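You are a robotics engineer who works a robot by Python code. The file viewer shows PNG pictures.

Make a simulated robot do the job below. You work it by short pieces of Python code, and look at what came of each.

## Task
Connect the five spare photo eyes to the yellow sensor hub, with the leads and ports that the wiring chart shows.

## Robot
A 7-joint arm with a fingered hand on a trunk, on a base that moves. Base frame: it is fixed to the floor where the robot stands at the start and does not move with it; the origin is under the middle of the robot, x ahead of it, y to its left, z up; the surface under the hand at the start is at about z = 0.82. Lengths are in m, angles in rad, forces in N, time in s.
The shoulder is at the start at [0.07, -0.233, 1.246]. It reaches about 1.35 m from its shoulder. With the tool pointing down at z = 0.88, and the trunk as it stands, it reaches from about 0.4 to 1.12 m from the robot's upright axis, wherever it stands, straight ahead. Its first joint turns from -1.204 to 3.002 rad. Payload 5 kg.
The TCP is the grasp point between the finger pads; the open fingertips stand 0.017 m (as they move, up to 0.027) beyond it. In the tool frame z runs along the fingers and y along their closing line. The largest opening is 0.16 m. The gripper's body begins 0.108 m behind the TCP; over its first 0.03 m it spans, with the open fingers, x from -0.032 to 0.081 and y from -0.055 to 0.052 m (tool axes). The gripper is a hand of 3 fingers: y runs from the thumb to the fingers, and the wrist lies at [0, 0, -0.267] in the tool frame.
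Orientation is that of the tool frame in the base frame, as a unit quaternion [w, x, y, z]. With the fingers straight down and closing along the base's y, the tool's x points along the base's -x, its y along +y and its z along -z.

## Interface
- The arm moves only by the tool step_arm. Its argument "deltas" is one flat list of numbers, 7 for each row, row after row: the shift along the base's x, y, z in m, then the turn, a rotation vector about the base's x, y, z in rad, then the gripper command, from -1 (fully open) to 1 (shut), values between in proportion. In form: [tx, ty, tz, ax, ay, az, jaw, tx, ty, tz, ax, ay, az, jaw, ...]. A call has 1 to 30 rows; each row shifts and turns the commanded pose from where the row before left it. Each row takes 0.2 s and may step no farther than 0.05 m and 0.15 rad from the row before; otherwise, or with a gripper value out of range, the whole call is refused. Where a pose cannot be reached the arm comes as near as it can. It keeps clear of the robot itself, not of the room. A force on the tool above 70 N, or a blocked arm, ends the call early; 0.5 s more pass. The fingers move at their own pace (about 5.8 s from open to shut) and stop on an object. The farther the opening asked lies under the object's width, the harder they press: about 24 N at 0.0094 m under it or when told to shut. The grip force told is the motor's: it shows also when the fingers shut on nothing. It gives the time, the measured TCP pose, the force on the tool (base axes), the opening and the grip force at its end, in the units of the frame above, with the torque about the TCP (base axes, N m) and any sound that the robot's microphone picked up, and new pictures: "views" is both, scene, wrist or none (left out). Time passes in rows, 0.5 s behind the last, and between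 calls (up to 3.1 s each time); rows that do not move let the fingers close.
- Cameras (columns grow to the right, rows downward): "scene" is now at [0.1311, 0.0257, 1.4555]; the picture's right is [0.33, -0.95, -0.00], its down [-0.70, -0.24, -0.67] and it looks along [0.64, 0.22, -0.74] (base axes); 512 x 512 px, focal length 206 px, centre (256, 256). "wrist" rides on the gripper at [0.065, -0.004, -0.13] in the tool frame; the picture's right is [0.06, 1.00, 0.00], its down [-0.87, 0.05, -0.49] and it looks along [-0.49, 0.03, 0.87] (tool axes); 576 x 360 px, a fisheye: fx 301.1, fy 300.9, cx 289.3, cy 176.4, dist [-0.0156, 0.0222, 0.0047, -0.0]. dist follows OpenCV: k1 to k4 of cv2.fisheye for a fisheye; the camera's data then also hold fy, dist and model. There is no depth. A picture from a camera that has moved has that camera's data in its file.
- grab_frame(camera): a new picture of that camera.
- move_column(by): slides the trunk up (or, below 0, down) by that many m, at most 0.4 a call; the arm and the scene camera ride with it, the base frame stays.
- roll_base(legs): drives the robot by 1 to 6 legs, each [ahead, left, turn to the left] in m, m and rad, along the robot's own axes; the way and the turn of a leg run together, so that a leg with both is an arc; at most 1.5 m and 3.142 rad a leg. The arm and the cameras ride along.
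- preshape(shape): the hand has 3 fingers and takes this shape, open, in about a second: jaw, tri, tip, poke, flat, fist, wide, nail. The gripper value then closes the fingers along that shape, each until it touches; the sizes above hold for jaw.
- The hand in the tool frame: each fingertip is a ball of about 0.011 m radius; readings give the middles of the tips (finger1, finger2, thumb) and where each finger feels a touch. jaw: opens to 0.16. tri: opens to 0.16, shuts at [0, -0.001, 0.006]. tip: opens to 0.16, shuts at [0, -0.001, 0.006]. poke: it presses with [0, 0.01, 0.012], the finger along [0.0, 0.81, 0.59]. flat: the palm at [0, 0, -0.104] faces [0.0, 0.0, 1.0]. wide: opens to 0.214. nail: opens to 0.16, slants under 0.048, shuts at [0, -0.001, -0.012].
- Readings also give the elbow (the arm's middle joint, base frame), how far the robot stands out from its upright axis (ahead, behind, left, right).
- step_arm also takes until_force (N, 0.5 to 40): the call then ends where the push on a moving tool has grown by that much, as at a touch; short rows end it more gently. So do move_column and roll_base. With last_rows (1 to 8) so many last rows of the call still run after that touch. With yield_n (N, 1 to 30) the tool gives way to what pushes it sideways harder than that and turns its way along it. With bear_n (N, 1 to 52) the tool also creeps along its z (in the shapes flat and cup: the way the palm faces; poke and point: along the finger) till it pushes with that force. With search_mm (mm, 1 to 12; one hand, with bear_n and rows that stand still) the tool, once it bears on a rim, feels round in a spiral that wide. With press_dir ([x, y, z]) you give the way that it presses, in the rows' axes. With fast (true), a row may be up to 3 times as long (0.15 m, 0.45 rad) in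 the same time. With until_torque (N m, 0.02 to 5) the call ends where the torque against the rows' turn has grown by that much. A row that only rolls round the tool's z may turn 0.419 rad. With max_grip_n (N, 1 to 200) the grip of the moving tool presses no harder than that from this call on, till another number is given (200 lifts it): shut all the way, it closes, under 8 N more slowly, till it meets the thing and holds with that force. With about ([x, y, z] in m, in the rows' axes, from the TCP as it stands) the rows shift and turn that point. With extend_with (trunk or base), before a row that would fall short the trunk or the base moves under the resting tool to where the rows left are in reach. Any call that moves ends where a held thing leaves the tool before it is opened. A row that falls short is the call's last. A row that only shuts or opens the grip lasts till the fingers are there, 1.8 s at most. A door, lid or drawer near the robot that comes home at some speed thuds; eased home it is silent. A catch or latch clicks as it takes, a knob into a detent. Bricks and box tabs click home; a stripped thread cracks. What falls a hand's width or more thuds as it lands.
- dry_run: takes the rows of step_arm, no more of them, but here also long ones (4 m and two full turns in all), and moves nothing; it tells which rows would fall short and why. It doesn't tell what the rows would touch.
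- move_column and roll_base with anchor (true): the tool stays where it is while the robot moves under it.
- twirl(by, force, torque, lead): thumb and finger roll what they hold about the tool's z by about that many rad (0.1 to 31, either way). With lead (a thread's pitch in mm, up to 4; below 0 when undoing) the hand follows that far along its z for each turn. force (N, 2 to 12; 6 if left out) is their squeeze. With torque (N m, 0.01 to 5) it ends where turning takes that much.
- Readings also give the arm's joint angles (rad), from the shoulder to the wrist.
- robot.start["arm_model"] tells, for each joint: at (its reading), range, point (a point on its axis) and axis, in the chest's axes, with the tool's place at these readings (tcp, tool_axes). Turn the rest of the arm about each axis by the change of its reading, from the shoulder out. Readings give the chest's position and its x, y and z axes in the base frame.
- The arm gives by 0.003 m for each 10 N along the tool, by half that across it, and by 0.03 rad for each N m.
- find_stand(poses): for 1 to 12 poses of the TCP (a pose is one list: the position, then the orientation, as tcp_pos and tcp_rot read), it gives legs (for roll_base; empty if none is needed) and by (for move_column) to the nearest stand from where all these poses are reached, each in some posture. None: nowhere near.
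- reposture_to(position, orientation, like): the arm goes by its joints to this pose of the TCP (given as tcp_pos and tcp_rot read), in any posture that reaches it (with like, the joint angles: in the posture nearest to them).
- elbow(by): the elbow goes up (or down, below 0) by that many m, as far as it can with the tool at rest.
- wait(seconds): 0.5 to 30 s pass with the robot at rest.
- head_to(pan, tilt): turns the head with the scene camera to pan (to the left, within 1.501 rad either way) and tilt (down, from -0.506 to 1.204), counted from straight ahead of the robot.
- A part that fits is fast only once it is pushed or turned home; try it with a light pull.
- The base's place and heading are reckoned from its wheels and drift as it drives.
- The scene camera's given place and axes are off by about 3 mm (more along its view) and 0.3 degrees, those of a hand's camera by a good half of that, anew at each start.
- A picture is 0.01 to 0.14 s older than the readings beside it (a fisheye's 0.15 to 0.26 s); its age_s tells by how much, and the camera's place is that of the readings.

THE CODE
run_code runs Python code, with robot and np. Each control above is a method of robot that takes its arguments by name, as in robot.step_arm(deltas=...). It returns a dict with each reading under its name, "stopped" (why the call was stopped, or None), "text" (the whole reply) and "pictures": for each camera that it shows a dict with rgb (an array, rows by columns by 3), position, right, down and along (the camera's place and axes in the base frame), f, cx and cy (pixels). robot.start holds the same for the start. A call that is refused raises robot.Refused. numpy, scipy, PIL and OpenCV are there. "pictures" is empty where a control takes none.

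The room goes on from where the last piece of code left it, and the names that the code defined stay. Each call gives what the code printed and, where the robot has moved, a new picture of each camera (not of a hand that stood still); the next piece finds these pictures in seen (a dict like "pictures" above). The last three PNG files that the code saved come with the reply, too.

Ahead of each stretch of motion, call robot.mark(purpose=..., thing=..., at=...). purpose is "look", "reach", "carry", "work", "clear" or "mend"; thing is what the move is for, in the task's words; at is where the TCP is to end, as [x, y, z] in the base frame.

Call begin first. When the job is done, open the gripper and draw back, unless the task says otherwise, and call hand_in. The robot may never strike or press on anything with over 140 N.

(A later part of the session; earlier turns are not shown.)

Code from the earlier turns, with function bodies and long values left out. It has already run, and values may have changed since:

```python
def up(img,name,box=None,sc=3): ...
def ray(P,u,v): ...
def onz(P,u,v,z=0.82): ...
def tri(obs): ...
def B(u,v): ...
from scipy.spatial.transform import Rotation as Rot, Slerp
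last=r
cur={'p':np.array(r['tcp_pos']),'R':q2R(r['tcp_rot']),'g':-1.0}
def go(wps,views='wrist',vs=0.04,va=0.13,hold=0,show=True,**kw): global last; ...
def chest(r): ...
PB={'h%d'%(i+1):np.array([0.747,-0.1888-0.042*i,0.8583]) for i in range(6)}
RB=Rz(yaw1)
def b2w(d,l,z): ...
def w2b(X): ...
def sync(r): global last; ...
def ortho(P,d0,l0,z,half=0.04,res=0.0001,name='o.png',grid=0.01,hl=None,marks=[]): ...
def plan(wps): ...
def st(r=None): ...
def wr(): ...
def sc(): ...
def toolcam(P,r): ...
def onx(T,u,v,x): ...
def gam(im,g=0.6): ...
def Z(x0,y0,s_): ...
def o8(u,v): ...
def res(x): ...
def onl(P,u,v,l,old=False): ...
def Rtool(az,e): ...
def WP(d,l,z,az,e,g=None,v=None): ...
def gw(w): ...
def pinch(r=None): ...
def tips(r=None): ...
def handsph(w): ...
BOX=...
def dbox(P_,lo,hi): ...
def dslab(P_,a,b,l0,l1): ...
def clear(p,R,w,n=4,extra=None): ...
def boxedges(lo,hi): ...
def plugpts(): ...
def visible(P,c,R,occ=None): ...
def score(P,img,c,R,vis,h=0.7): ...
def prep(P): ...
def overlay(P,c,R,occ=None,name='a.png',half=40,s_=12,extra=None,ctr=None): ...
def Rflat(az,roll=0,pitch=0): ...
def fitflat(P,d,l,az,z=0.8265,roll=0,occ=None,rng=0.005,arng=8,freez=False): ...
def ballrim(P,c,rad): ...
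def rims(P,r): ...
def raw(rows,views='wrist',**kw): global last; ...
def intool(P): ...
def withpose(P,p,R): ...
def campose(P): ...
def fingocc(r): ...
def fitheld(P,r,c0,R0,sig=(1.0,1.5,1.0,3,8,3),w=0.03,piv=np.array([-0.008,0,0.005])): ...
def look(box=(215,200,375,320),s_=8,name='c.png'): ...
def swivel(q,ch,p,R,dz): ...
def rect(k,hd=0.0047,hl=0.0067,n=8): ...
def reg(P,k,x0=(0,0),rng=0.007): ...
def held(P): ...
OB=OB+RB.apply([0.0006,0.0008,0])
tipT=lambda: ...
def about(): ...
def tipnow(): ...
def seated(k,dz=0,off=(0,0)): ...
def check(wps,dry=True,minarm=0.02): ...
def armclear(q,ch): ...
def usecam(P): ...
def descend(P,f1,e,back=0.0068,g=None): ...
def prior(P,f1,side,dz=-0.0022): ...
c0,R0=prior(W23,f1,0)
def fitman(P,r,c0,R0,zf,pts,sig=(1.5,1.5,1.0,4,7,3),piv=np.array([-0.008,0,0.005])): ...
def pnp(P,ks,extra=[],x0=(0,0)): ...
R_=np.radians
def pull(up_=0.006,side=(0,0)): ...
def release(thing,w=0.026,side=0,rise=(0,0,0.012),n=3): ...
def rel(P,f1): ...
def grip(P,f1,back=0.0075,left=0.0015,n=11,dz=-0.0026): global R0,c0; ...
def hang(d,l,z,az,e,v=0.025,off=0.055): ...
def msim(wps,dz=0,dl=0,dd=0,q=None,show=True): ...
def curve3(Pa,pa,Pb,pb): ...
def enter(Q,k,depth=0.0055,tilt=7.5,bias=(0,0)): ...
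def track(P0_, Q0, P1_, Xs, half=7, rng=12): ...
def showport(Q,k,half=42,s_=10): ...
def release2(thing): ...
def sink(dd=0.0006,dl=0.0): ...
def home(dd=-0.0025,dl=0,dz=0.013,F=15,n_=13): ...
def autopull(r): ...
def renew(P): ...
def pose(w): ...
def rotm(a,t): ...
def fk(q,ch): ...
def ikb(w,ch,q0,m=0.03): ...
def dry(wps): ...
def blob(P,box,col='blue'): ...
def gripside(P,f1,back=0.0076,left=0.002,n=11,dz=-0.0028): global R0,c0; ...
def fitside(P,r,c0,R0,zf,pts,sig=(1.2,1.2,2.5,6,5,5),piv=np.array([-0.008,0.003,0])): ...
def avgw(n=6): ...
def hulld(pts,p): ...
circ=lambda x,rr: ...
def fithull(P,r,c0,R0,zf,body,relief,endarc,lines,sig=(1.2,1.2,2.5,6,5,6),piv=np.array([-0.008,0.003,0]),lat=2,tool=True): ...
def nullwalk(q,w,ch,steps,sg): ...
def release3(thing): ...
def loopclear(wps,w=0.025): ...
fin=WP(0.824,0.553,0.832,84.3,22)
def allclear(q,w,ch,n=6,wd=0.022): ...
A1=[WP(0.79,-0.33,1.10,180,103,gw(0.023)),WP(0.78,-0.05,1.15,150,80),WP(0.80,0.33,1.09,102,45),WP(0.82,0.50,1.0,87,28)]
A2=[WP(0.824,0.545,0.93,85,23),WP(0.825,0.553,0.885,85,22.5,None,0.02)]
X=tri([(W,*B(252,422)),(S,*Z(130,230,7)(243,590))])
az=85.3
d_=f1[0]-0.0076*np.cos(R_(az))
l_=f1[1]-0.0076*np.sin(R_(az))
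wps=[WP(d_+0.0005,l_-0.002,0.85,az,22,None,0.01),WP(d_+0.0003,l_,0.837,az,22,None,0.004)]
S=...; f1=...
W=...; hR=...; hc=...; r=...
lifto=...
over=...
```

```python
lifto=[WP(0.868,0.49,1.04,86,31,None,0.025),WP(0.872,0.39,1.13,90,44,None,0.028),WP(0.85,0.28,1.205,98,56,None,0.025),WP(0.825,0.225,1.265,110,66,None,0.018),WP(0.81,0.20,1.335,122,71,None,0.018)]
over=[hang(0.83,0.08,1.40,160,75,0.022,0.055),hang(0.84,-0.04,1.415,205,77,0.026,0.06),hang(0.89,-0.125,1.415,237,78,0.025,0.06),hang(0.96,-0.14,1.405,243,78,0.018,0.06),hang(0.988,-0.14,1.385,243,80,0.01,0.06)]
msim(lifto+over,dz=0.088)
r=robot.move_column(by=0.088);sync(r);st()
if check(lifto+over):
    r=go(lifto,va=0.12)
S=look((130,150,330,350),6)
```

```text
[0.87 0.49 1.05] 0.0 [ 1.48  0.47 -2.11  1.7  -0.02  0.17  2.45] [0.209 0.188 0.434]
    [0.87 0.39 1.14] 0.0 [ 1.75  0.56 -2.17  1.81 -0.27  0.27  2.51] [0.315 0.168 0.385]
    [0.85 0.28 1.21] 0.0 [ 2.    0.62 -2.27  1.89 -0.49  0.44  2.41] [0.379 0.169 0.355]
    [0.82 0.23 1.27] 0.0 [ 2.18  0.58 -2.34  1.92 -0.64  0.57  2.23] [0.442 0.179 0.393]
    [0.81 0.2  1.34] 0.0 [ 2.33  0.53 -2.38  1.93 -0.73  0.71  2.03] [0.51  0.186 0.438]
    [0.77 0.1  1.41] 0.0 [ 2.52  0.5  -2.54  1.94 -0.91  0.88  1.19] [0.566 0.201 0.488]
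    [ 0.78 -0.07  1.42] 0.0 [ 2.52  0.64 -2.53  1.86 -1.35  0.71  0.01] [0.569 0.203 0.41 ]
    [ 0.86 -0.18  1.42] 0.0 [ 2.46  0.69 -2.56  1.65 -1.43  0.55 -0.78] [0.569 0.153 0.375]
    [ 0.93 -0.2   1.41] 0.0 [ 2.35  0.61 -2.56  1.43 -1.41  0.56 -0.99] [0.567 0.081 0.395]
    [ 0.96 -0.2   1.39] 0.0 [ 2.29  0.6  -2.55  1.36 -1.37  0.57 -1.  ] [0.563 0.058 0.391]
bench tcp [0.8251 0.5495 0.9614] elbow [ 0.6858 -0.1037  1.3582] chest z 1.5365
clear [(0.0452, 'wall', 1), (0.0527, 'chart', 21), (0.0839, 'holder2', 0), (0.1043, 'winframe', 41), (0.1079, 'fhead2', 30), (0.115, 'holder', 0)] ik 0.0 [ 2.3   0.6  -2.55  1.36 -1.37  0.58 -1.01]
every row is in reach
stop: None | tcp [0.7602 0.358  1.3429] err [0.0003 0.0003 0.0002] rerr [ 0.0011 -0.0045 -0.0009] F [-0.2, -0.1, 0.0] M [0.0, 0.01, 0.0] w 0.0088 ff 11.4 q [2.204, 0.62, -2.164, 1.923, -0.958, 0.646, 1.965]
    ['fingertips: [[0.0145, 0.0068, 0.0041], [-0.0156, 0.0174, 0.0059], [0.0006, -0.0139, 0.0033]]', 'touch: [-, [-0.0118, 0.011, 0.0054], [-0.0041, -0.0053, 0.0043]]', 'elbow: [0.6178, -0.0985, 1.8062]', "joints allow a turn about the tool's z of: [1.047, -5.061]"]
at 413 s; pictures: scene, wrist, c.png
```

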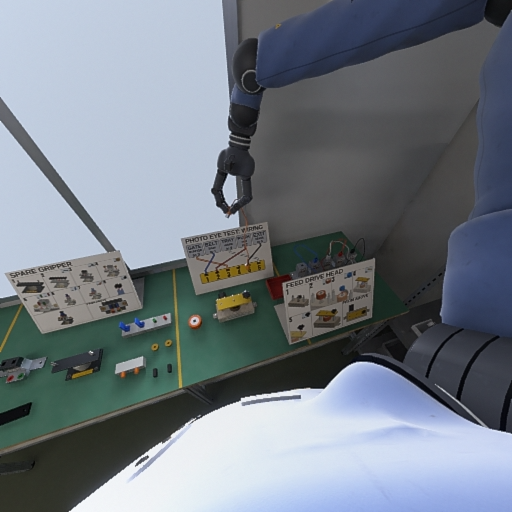

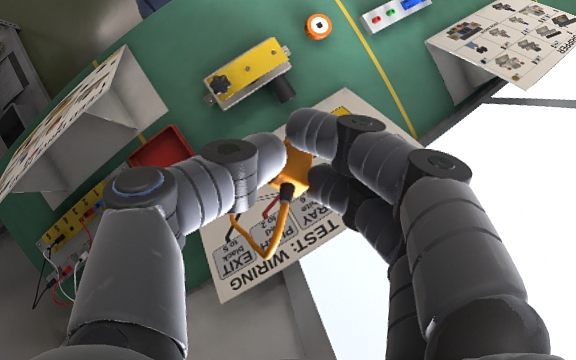

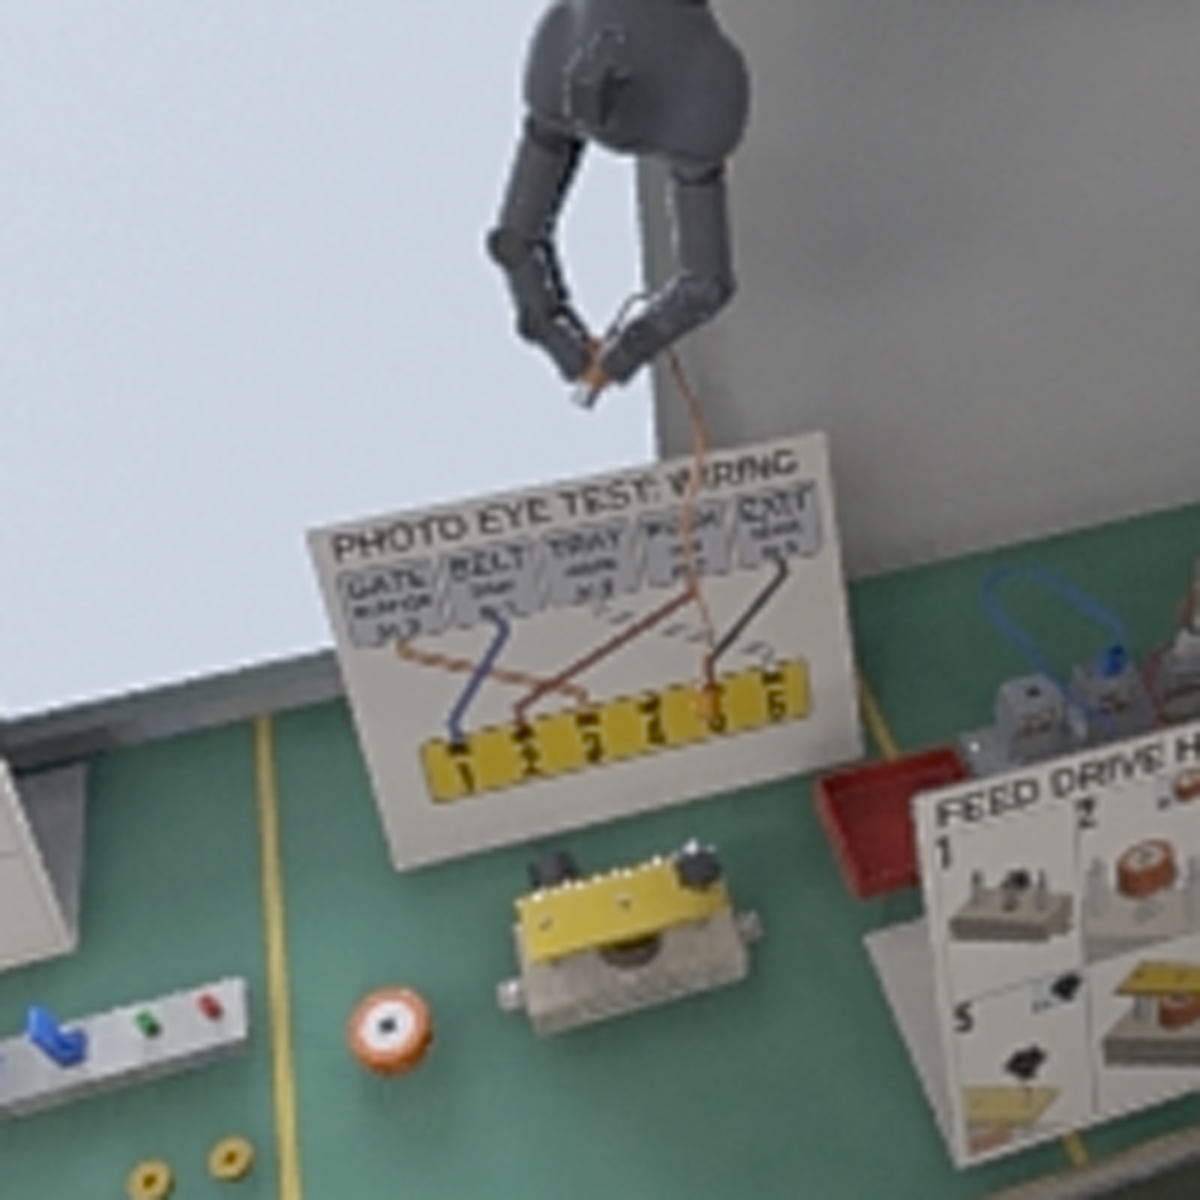

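```python
if check(over):
    r=go(over,va=0.12)
S=look((230,100,390,300),6)
W=wr();up(gam(W['rgb']),'w.png',(160,0,460,260),4)
```

```text
clear [(0.0452, 'wall', 1), (0.1045, 'winframe', 41), (0.2924, 'chart', 20), (0.3045, 'board', 0), (0.3774, 'rack', 42), (0.3878, 'knob', 0)] ik 0.0 [ 2.29  0.59 -2.56  1.36 -1.37  0.58 -1.  ]
every row is in reach
stop: None | tcp [ 0.9866 -0.0088  1.3914] err [ 0.0002  0.0016 -0.0004] rerr [ 0.0004 -0.0046  0.0011] F [-0.3, -0.1, -0.7] M [-0.02, 0.0, -0.01] w 0.0081 ff 10.7 q [2.311, 0.602, -2.553, 1.389, -1.365, 0.567, -0.984]
    ['fingertips: [[0.0145, 0.0068, 0.0041], [-0.0156, 0.0178, 0.007], [0.0006, -0.0139, 0.0033]]', 'touch: [-, [-0.0119, 0.0103, 0.0063], [-0.0039, -0.0058, 0.005]]', 'elbow: [0.5929, -0.1024, 1.8328]', "joints allow a turn about the tool's z of: [4.014, -1.92]"]
at 422 s; pictures: scene, wrist, c.png, w.png
```

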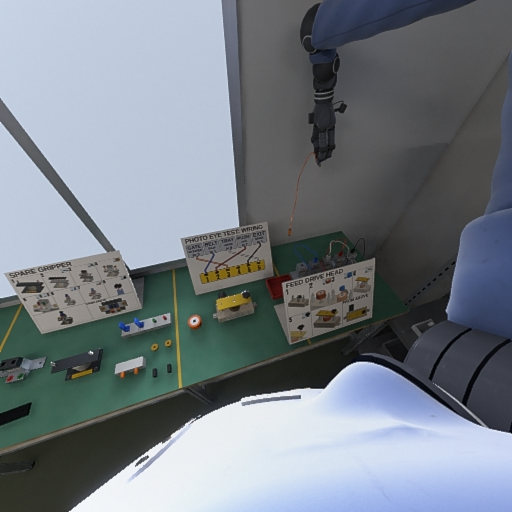

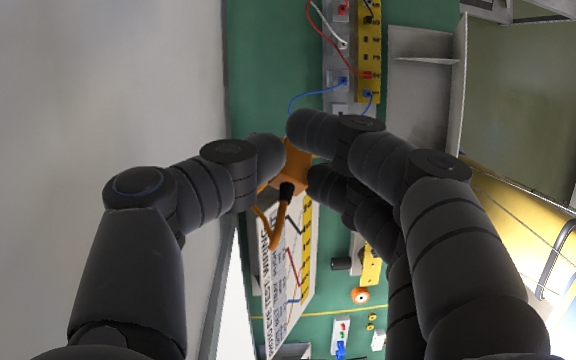

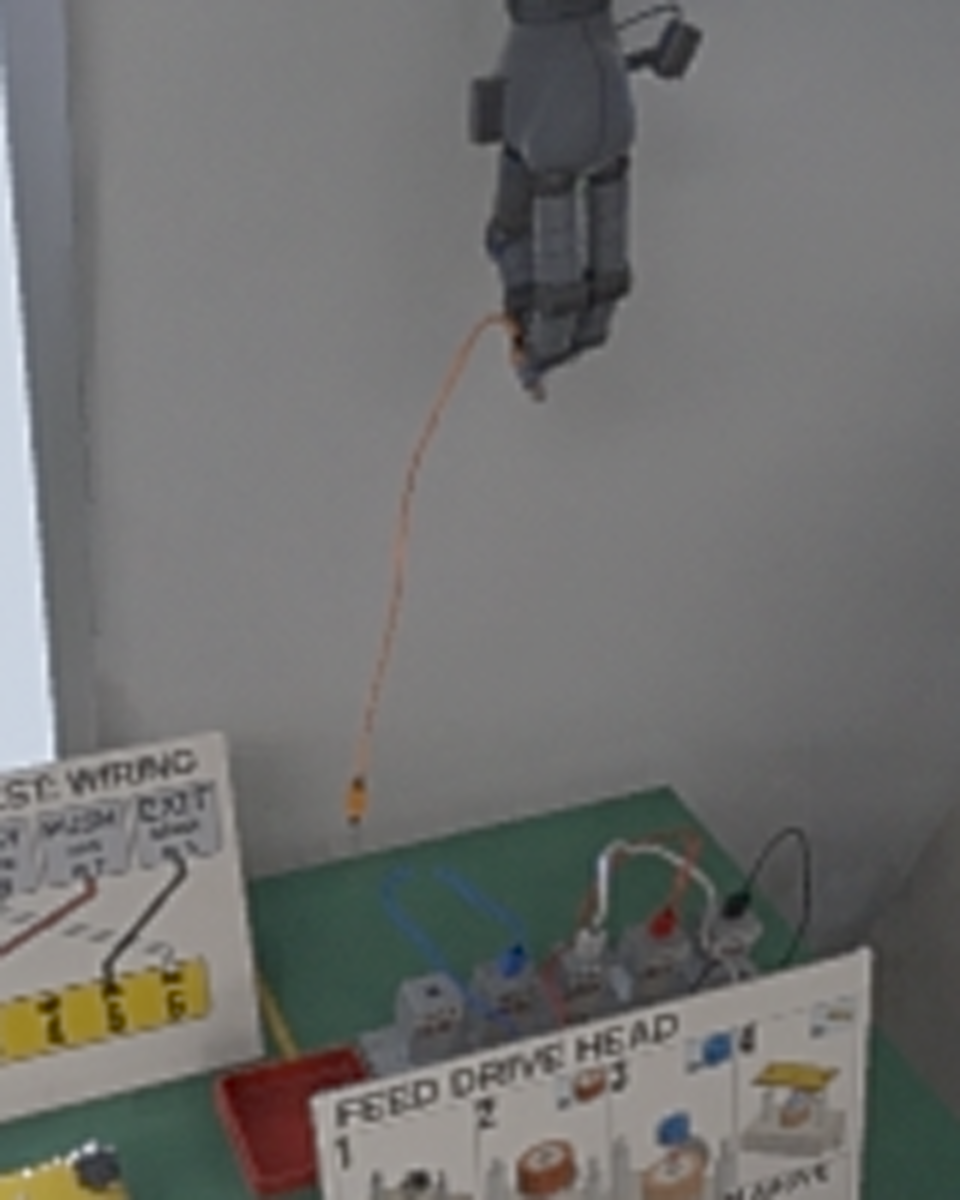

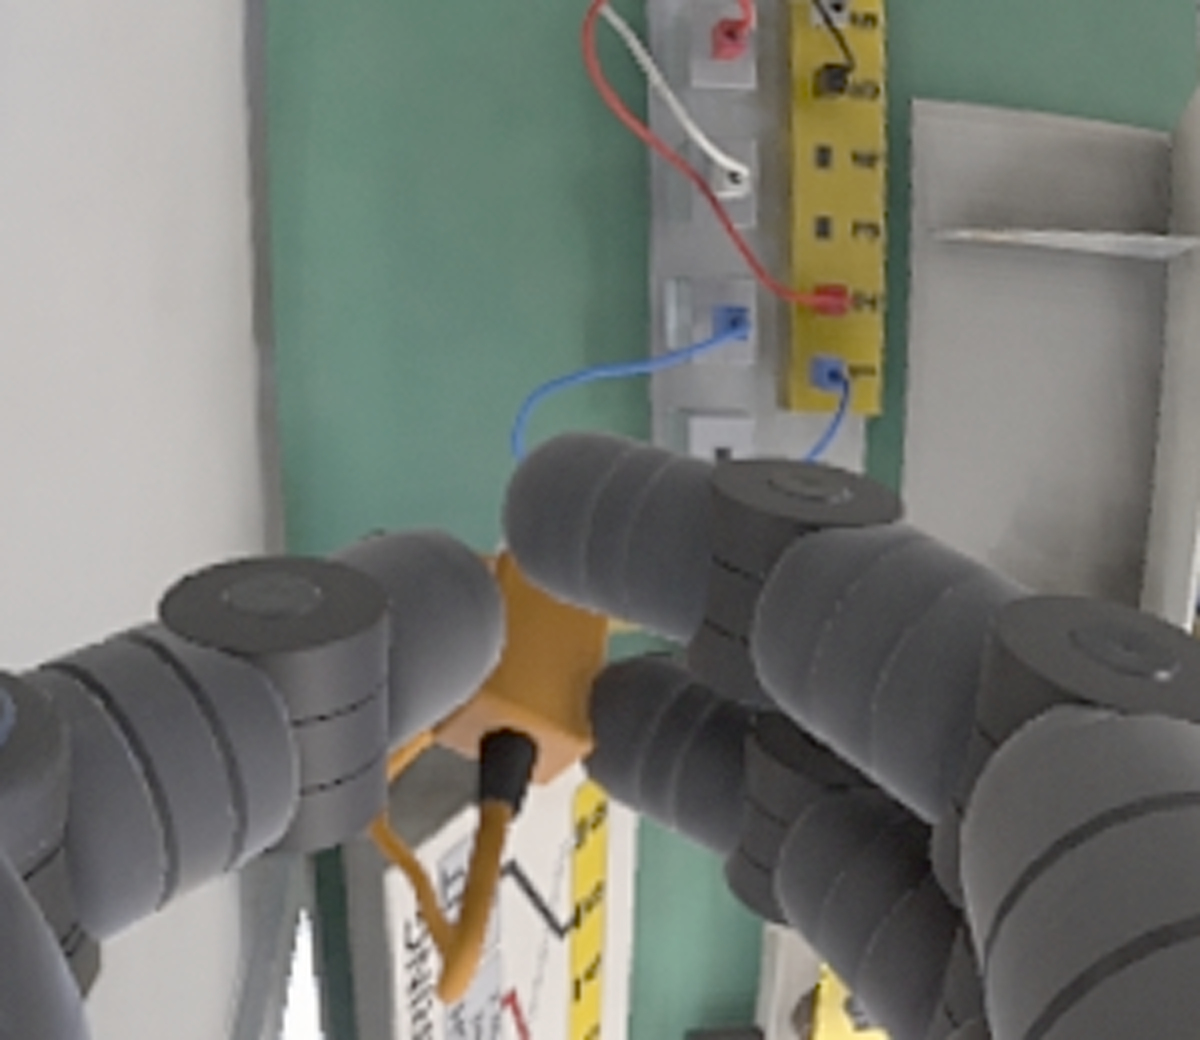

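```python
W=wr();S=sc();b=blob(S,(280,215,305,243),'orange');print(b,pinch())
o_,d_=ray(S,*b);print([w2b(o_+d_*(z-o_[2])/d_[2]) for z in(1.012,1.02)])
up(gam(W['rgb']),'w.png',(230,100,320,180),10)
```

```text
(np.int64(290), np.int64(228)) [ 0.9613 -0.1919  1.3846]
[array([ 0.9927, -0.1328,  1.012 ]), array([ 0.9845, -0.1282,  1.02  ])]
at 425 s; pictures: w.png
```

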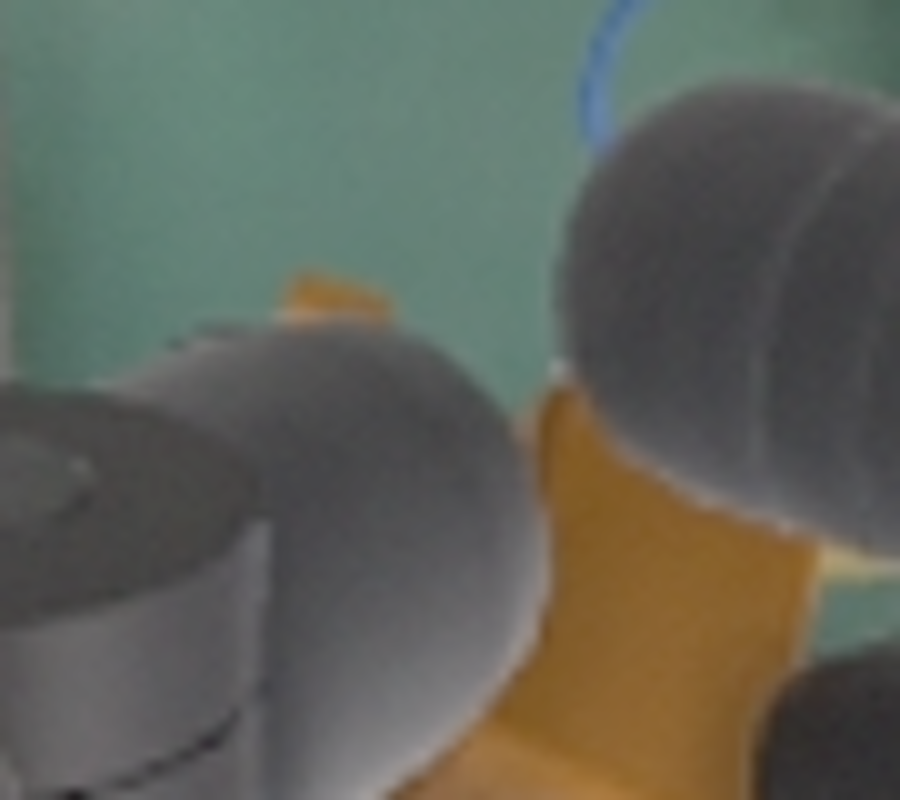

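```python
r=robot.move_column(by=-0.088);sync(r);st()
lay=[WP(0.963,-0.19,1.23,243,88,None,0.018),WP(0.963,-0.19,1.203,243,90,None,0.009),WP(0.965,-0.25,1.19,246,90,None,0.018),WP(0.965,-0.335,1.135,246,90,None,0.025),WP(0.935,-0.32,1.08,232,92,None,0.025)]
toh=[WP(0.84,-0.268,1.055,202,96,None,0.025),WP(0.768,-0.268,0.99,186,97,None,0.022),WP(0.753,-0.275,0.942,183.5,98,None,0.015),WP(0.748,-0.2765,0.918,183.5,101,None,0.01)]
loopclear(lay+toh,0.012)
if check(lay+toh):
    r=go(lay+toh,va=0.1,hold=1);st()
    W=avgw(3);hc,hR=fitheld(W,last,hc,hR);zf=overlay(intool(W),hc,hR,None,half=42,s_=10);up(gam(W['rgb']),'w.png',(0,0,576,360),2.5)
S=look((250,170,390,290),8)
```

```text
bench tcp [ 0.9585 -0.1987  1.3038] elbow [ 0.5577 -0.2207  1.7452] chest z 1.4501
{'blue': (0.053, 21, [0.75, -0.19, 0.9], [0.74, -0.28, 0.92]), 'white': (0.045, 0, [0.84, -0.29, 0.97], [0.79, -0.27, 1.02])}
clear [(0.01, 'board', 33), (0.0268, 'plugh2', 20), (0.0378, 'TRAY', 0), (0.0422, 'plugTRAY', 0), (0.0429, 'hub', 10), (0.0434, 'BELT', 20)] ik 0.0 [ 1.98  1.33 -2.47  1.91 -0.89 -0.16  0.04]
every row is in reach
stop: None | tcp [ 0.7859 -0.1278  0.9221] err [0.0006 0.0009 0.0002] rerr [ 0.0034 -0.0019 -0.0002] F [0.0, 0.1, -0.4] M [-0.01, 0.0, 0.01] w 0.0072 ff 11.0 q [1.724, 1.381, -2.136, 1.911, -0.991, -0.192, 0.014]
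    ['fingertips: [[0.0145, 0.0068, 0.0041], [-0.015, 0.0167, 0.0056], [0.0009, -0.0142, 0.0049]]', 'touch: [-, [-0.0115, 0.0105, 0.006], [-0.0042, -0.0057, 0.0051]]', 'elbow: [0.4123, -0.3854, 1.4509]', "joints allow a turn about the tool's z of: [2.967, -2.967]"]
bench tcp [ 0.7402 -0.2779  0.9221] elbow [ 0.325  -0.461   1.4509] chest z 1.4486
-6.199 [-0.   0.2  0.7  2.4  3.1 -0.2] tip [-0.0026  0.0048  0.0375]
-6.178 [ 0.2  0.8  0.5  0.   2.1 -2.4] tip [-0.0025  0.0058  0.0377]
-6.177 [-0.1 -0.   0.7  2.8  3.3  0.1] tip [-0.0027  0.0047  0.0375]
at 436 s; pictures: scene, wrist, a.png, w.png, c.png
```

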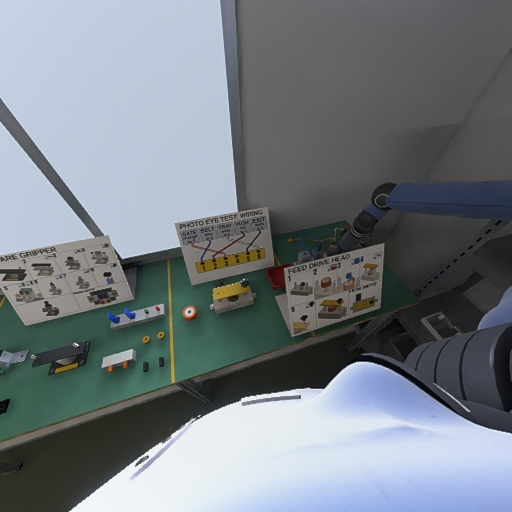

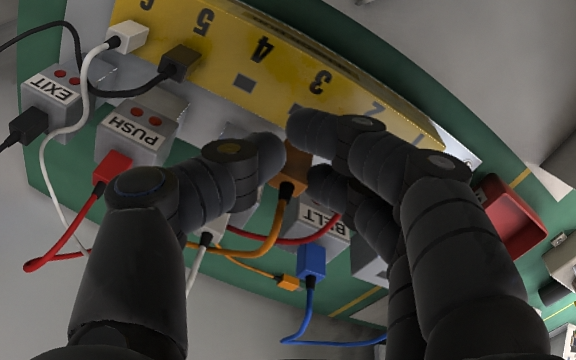

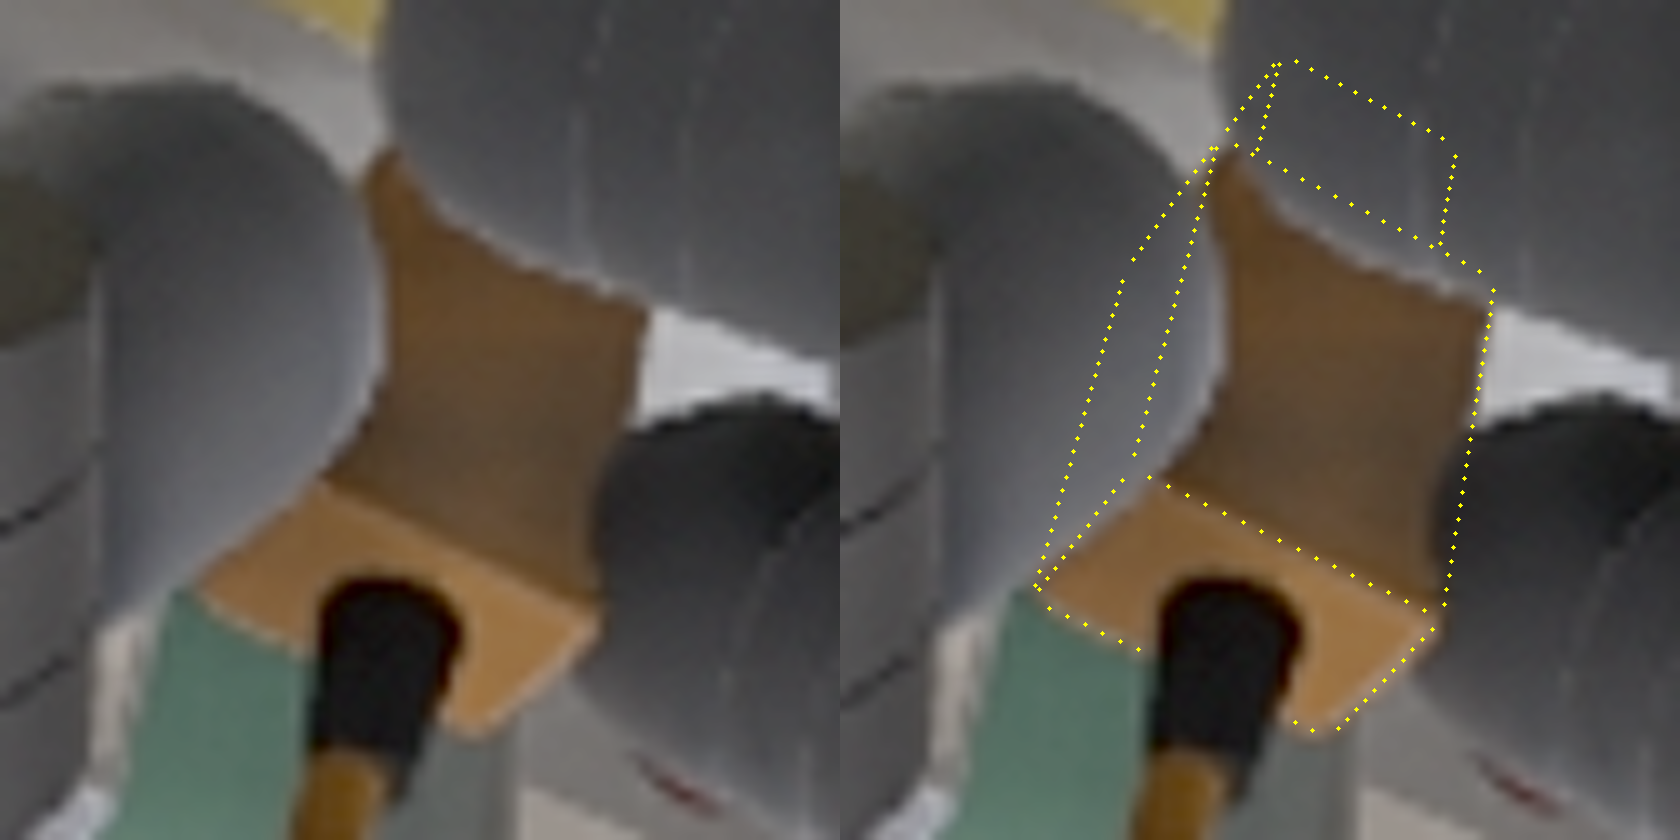

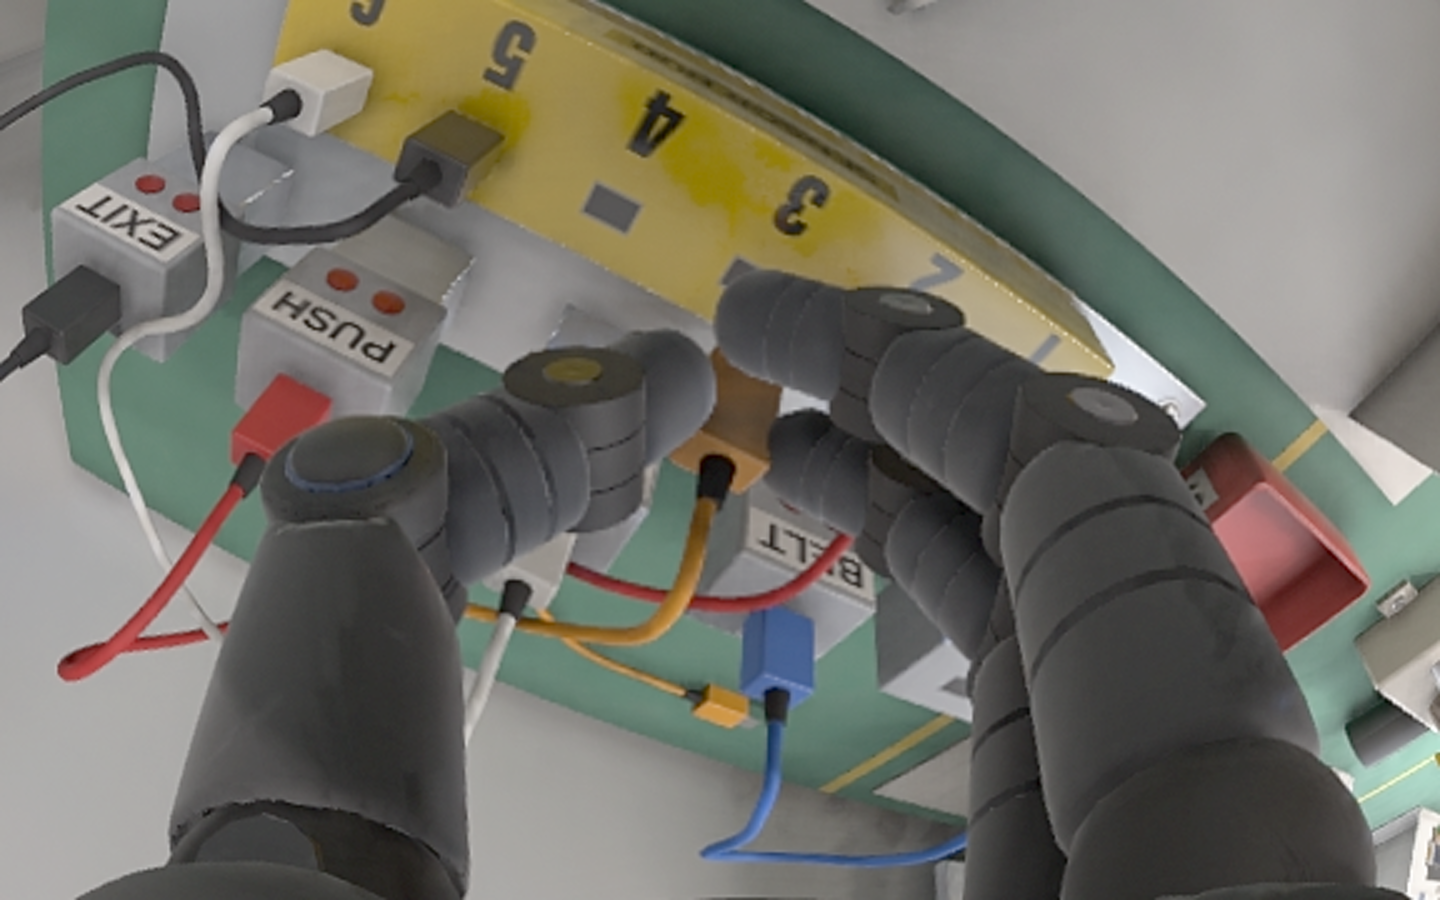

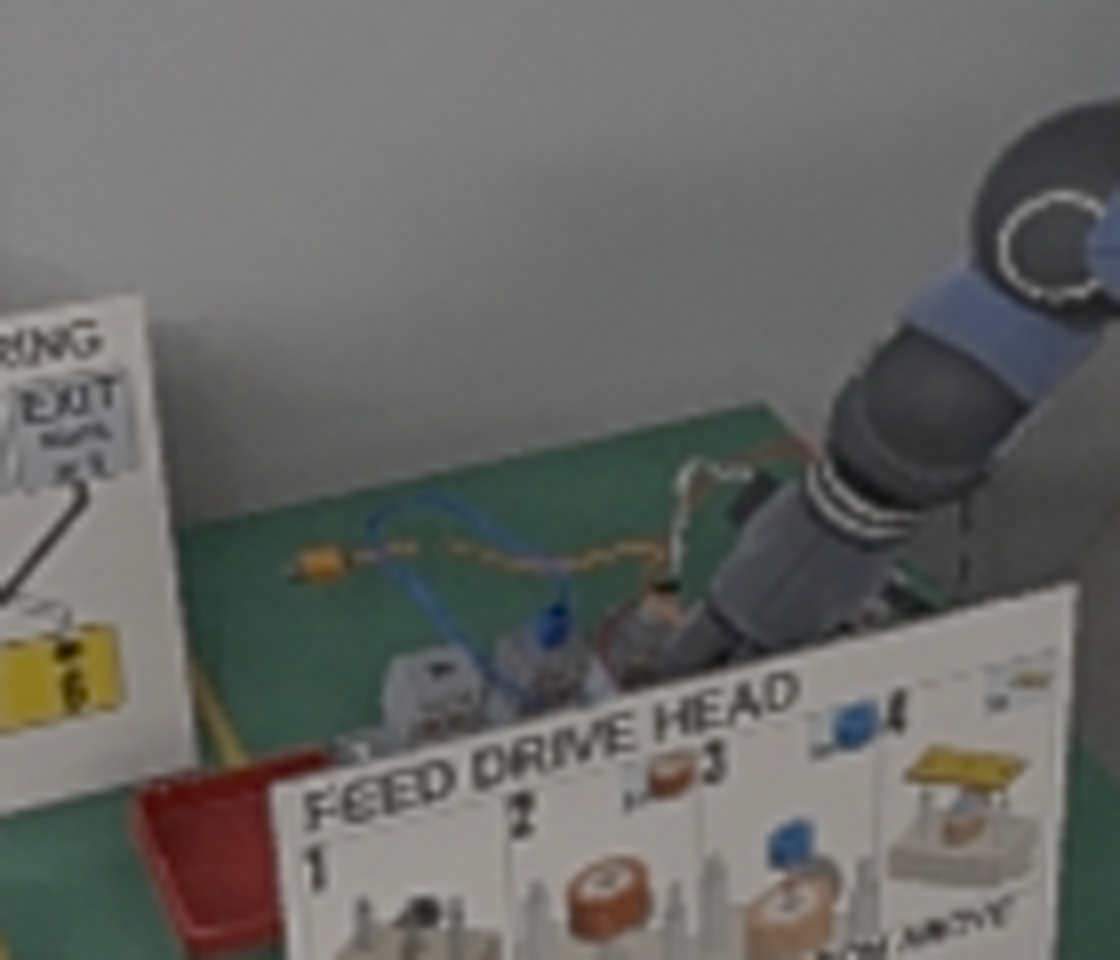

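```python
hcA,hRA=hc,hR
h1c,h1R=fitman(W,r,c0+R0.apply([0.001,0,0]),R0,zf,[('rbl',190,595),('rbr',476,746),('ftl',384,144),('rtr',604,626),('rear',330,484),('rear',570,605),('right',650,320),('right',636,415),('axis',360,782),('rearb',300,660),('rearb',450,732)])
h2c,h2R=fithull(W,r,c0+R0.apply([0.001,0,0]),R0,zf,[(388,150),(368,175),(650,320),(636,415),(555,680),(500,728),(300,660),(230,622),(450,732),(196,590)],[(385,575),(440,592),(463,632),(330,592),(316,640),(310,720),(432,735)],[(350,748),(395,768)],[('rear',330,484),('rear',570,605)],sig=(1.5,1.5,1.0,4,6,3),piv=np.array([-0.008,0,0.005]),lat=1)
lm=[]
Q=pnp(W,['h4'],x0=(-0.001,-0.001))
for hc,hR in((hcA,hRA),(h1c,h1R),(h2c,h2R)):held(Q)
hc=(h1c+h2c)/2;hR=Rot.concatenate([h1R,h2R]).mean()
X_=np.concatenate([rect(k,n=14)[0] for k in('h3','h4')]);p_,R__=campose(Q)
zf3=overlay(Q,p_+R__.apply(hc),R__*hR,None,half=65,s_=7,extra=RB.apply(X_)+OB,ctr=b2w(*(PB['h3']+[0,-0.012,0.03])))
up(gam(W['rgb']),'b.png',(165,200,305,305),9)
```

```text
[-0.2 -1.3  0.6  4.6  3.9 -1.5] tip [-0.0043  0.0046  0.0385] res [ 0.6 -0.3 -0.   0.5  0.9  0.1 -0.3  0.5 -0.   0.1 -0.   0.7  0.3  0.3 -0.4  1.   0.3]
[-1.1 -1.4  0.7  4.9  0.7 -0.9] [1.1 1.  1.9] tip [-0.0026  0.0051  0.0373] sd [0.0007 0.0003 0.0007] angsd [1.1 0.7 0.4] res [ 0.6  1.2 -1.2 -0.4  0.   0.1 -0.3  1.   0.3  0.4 -0.  -0.   0.4 -0.1  0.1  0.5 -0.5  0.3 -0.  -0.4  0.2  0.8]
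  h4 [-0.0015 -0.0014  6.7801]
cam shift [0.0011 0.0013 0.0005] rot [ 0.0005 -0.0004  0.0002] res [0. 0.]
tip [ 0.749  -0.2711  0.8857] axis [-0.1456  0.0036 -0.9893] wide [ 0.015  -0.9999 -0.0059]
tip [ 0.7507 -0.2705  0.8851] axis [-0.1156  0.0108 -0.9932] wide [-0.0225 -0.9997 -0.0082]
tip [ 0.7489 -0.2709  0.886 ] axis [-0.1707 -0.001  -0.9853] wide [-0.0268 -0.9996  0.0057]
at 436 s; pictures: a.png, b.png
```

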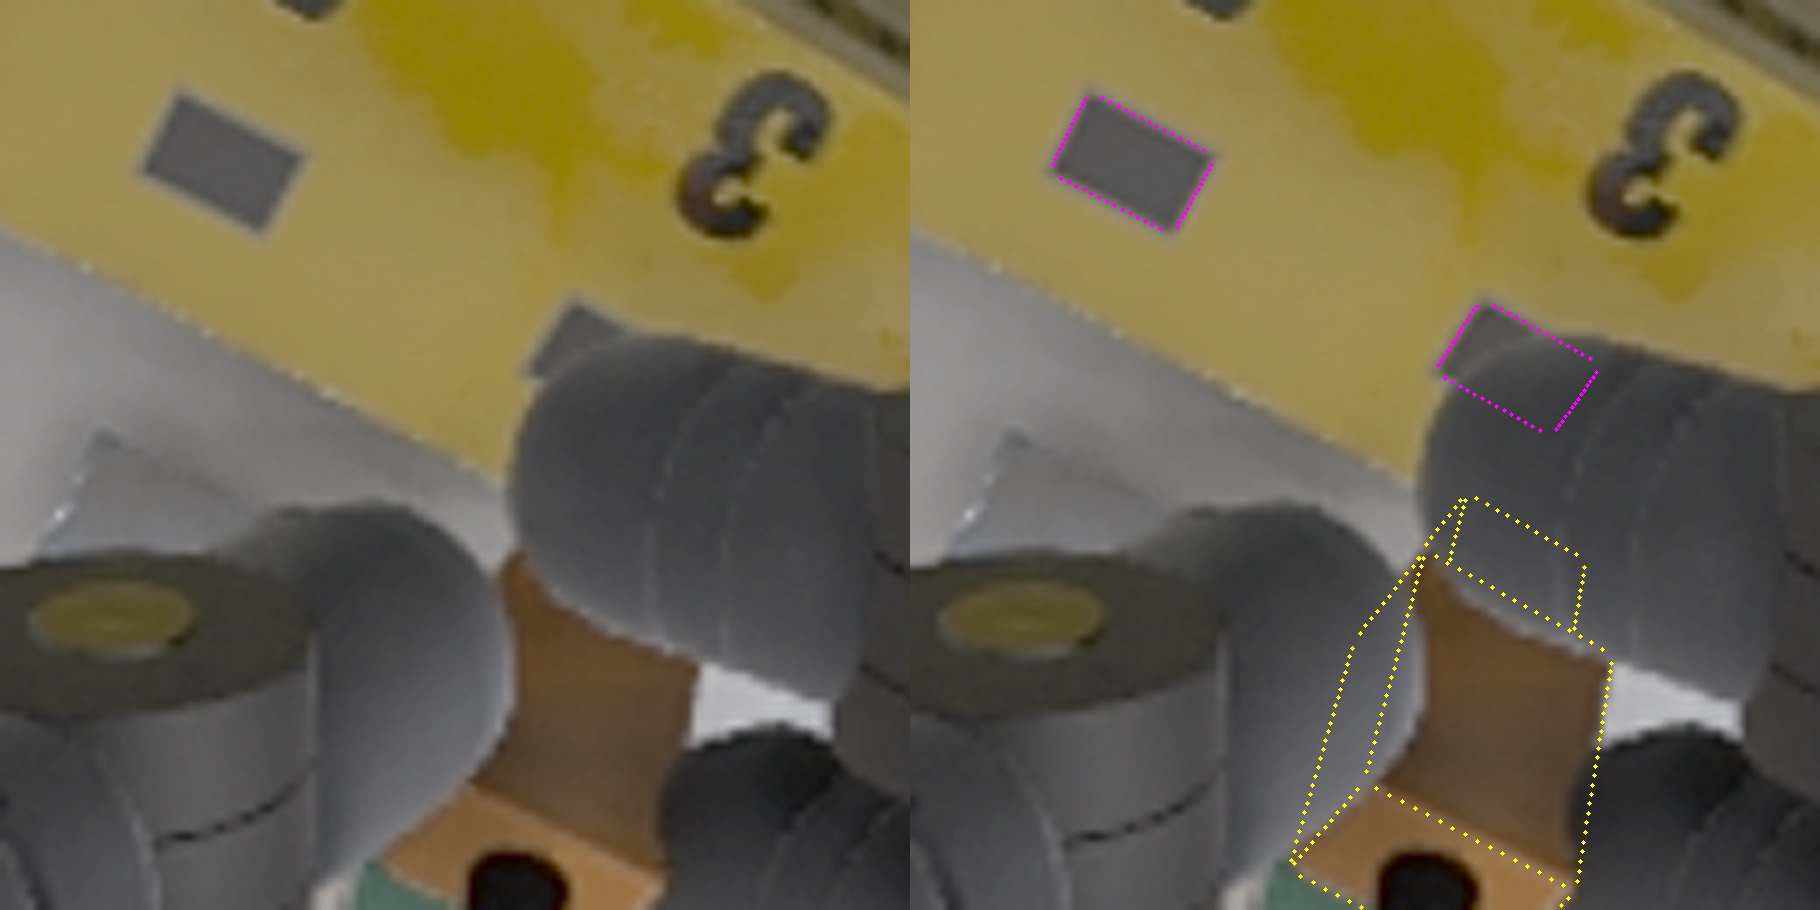

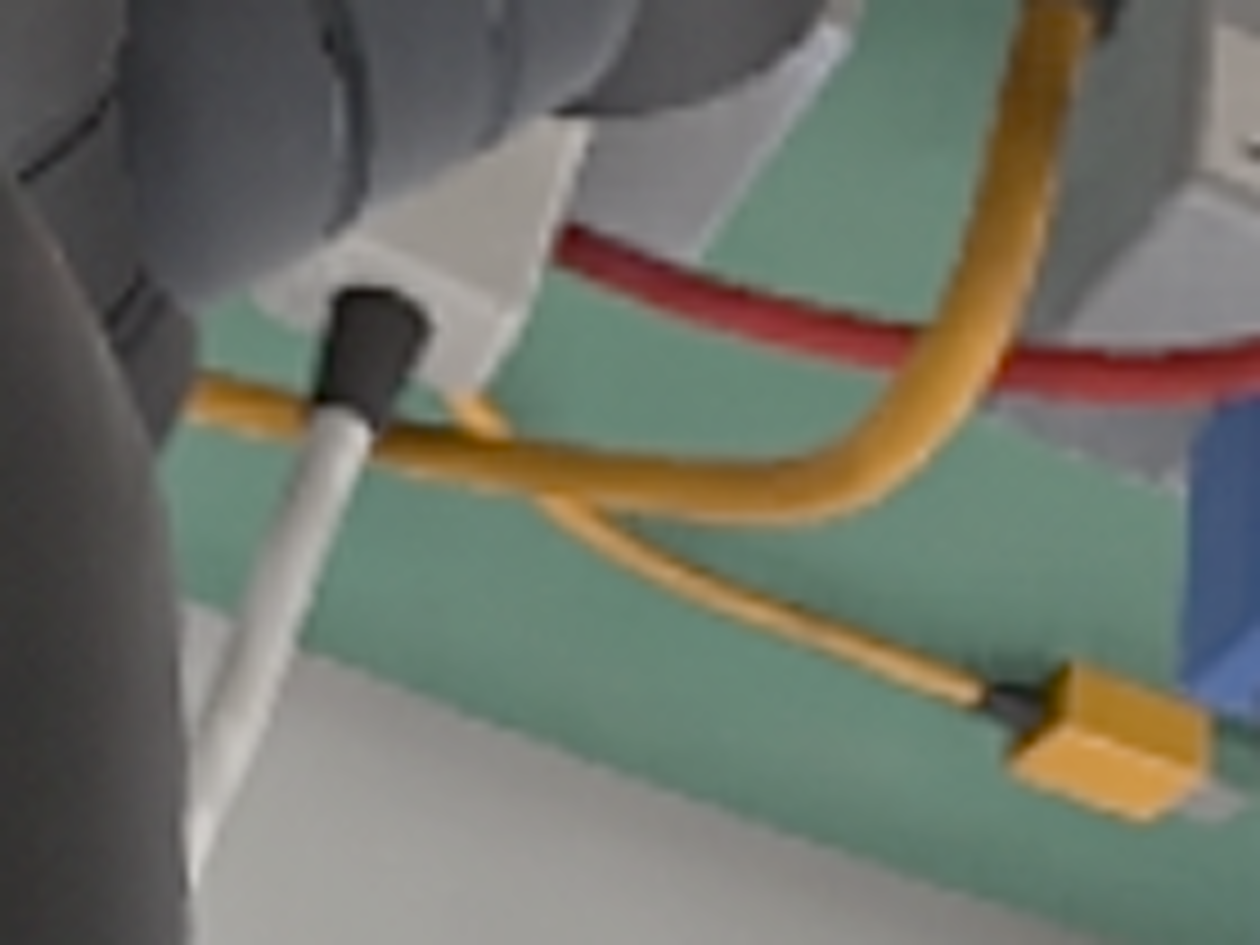

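```python
robot.mark(purpose="work",thing="orange plug into hub port 3",at=list(cur['p']+[0,0,-0.042]))
r=enter(Q,'h3',tilt=8.2,bias=(-0.0002,-0.0001))
W=avgw(3);Q=pnp(W,['h4'],x0=(-0.001,-0.001));showport(Q,'h3')
```

```text
tip [ 0.7498 -0.2707  0.8855] axis [-0.1432  0.0048 -0.9897] wide [-0.0247 -0.9997 -0.0013]
shift [-0.003  -0.0022 -0.0237] turn [-0.1938  0.      1.1338]
wrist_force: [0.2, 2.2, 0.5] | moment: [0.06, -0.05, 0.01] | width: 0.0071 | finger_force: 10.9 | fingertips: [[0.0145, 0.0068, 0.0041], [-0.015, 0.0167, 0.0056], [0.0009, -0.0142, 0.0049]] | touch: [-, [-0.0117, 0.0105, 0.0063], [-0.004, -0.0054, 0.0051]] | joint angles: [1.667, 1.363, -2.143, 1.885, -0.93, -0.206, -0.023] | stopped in row 16: the force on the tool changed by as much as was asked; the commanded pose now lies on the row's line, as far along as the tool got
pinch [ 0.7469 -0.2766  0.8869] Fb [0.6086 2.1236 0.5   ]
tip - port [-0.0006  0.0002 -0.003 ]
  h4 [ 0.0012 -0.0024  5.943 ]
cam shift [-0.0008  0.0022 -0.0005] rot [0.0005 0.0004 0.0003] res [0.1 0. ]
tip [ 0.7467 -0.2727  0.8535] axis [-0.1472 -0.0018 -0.9891] wide [-0.0052 -1.      0.0026]
at 440 s; pictures: scene, wrist, a.png
```

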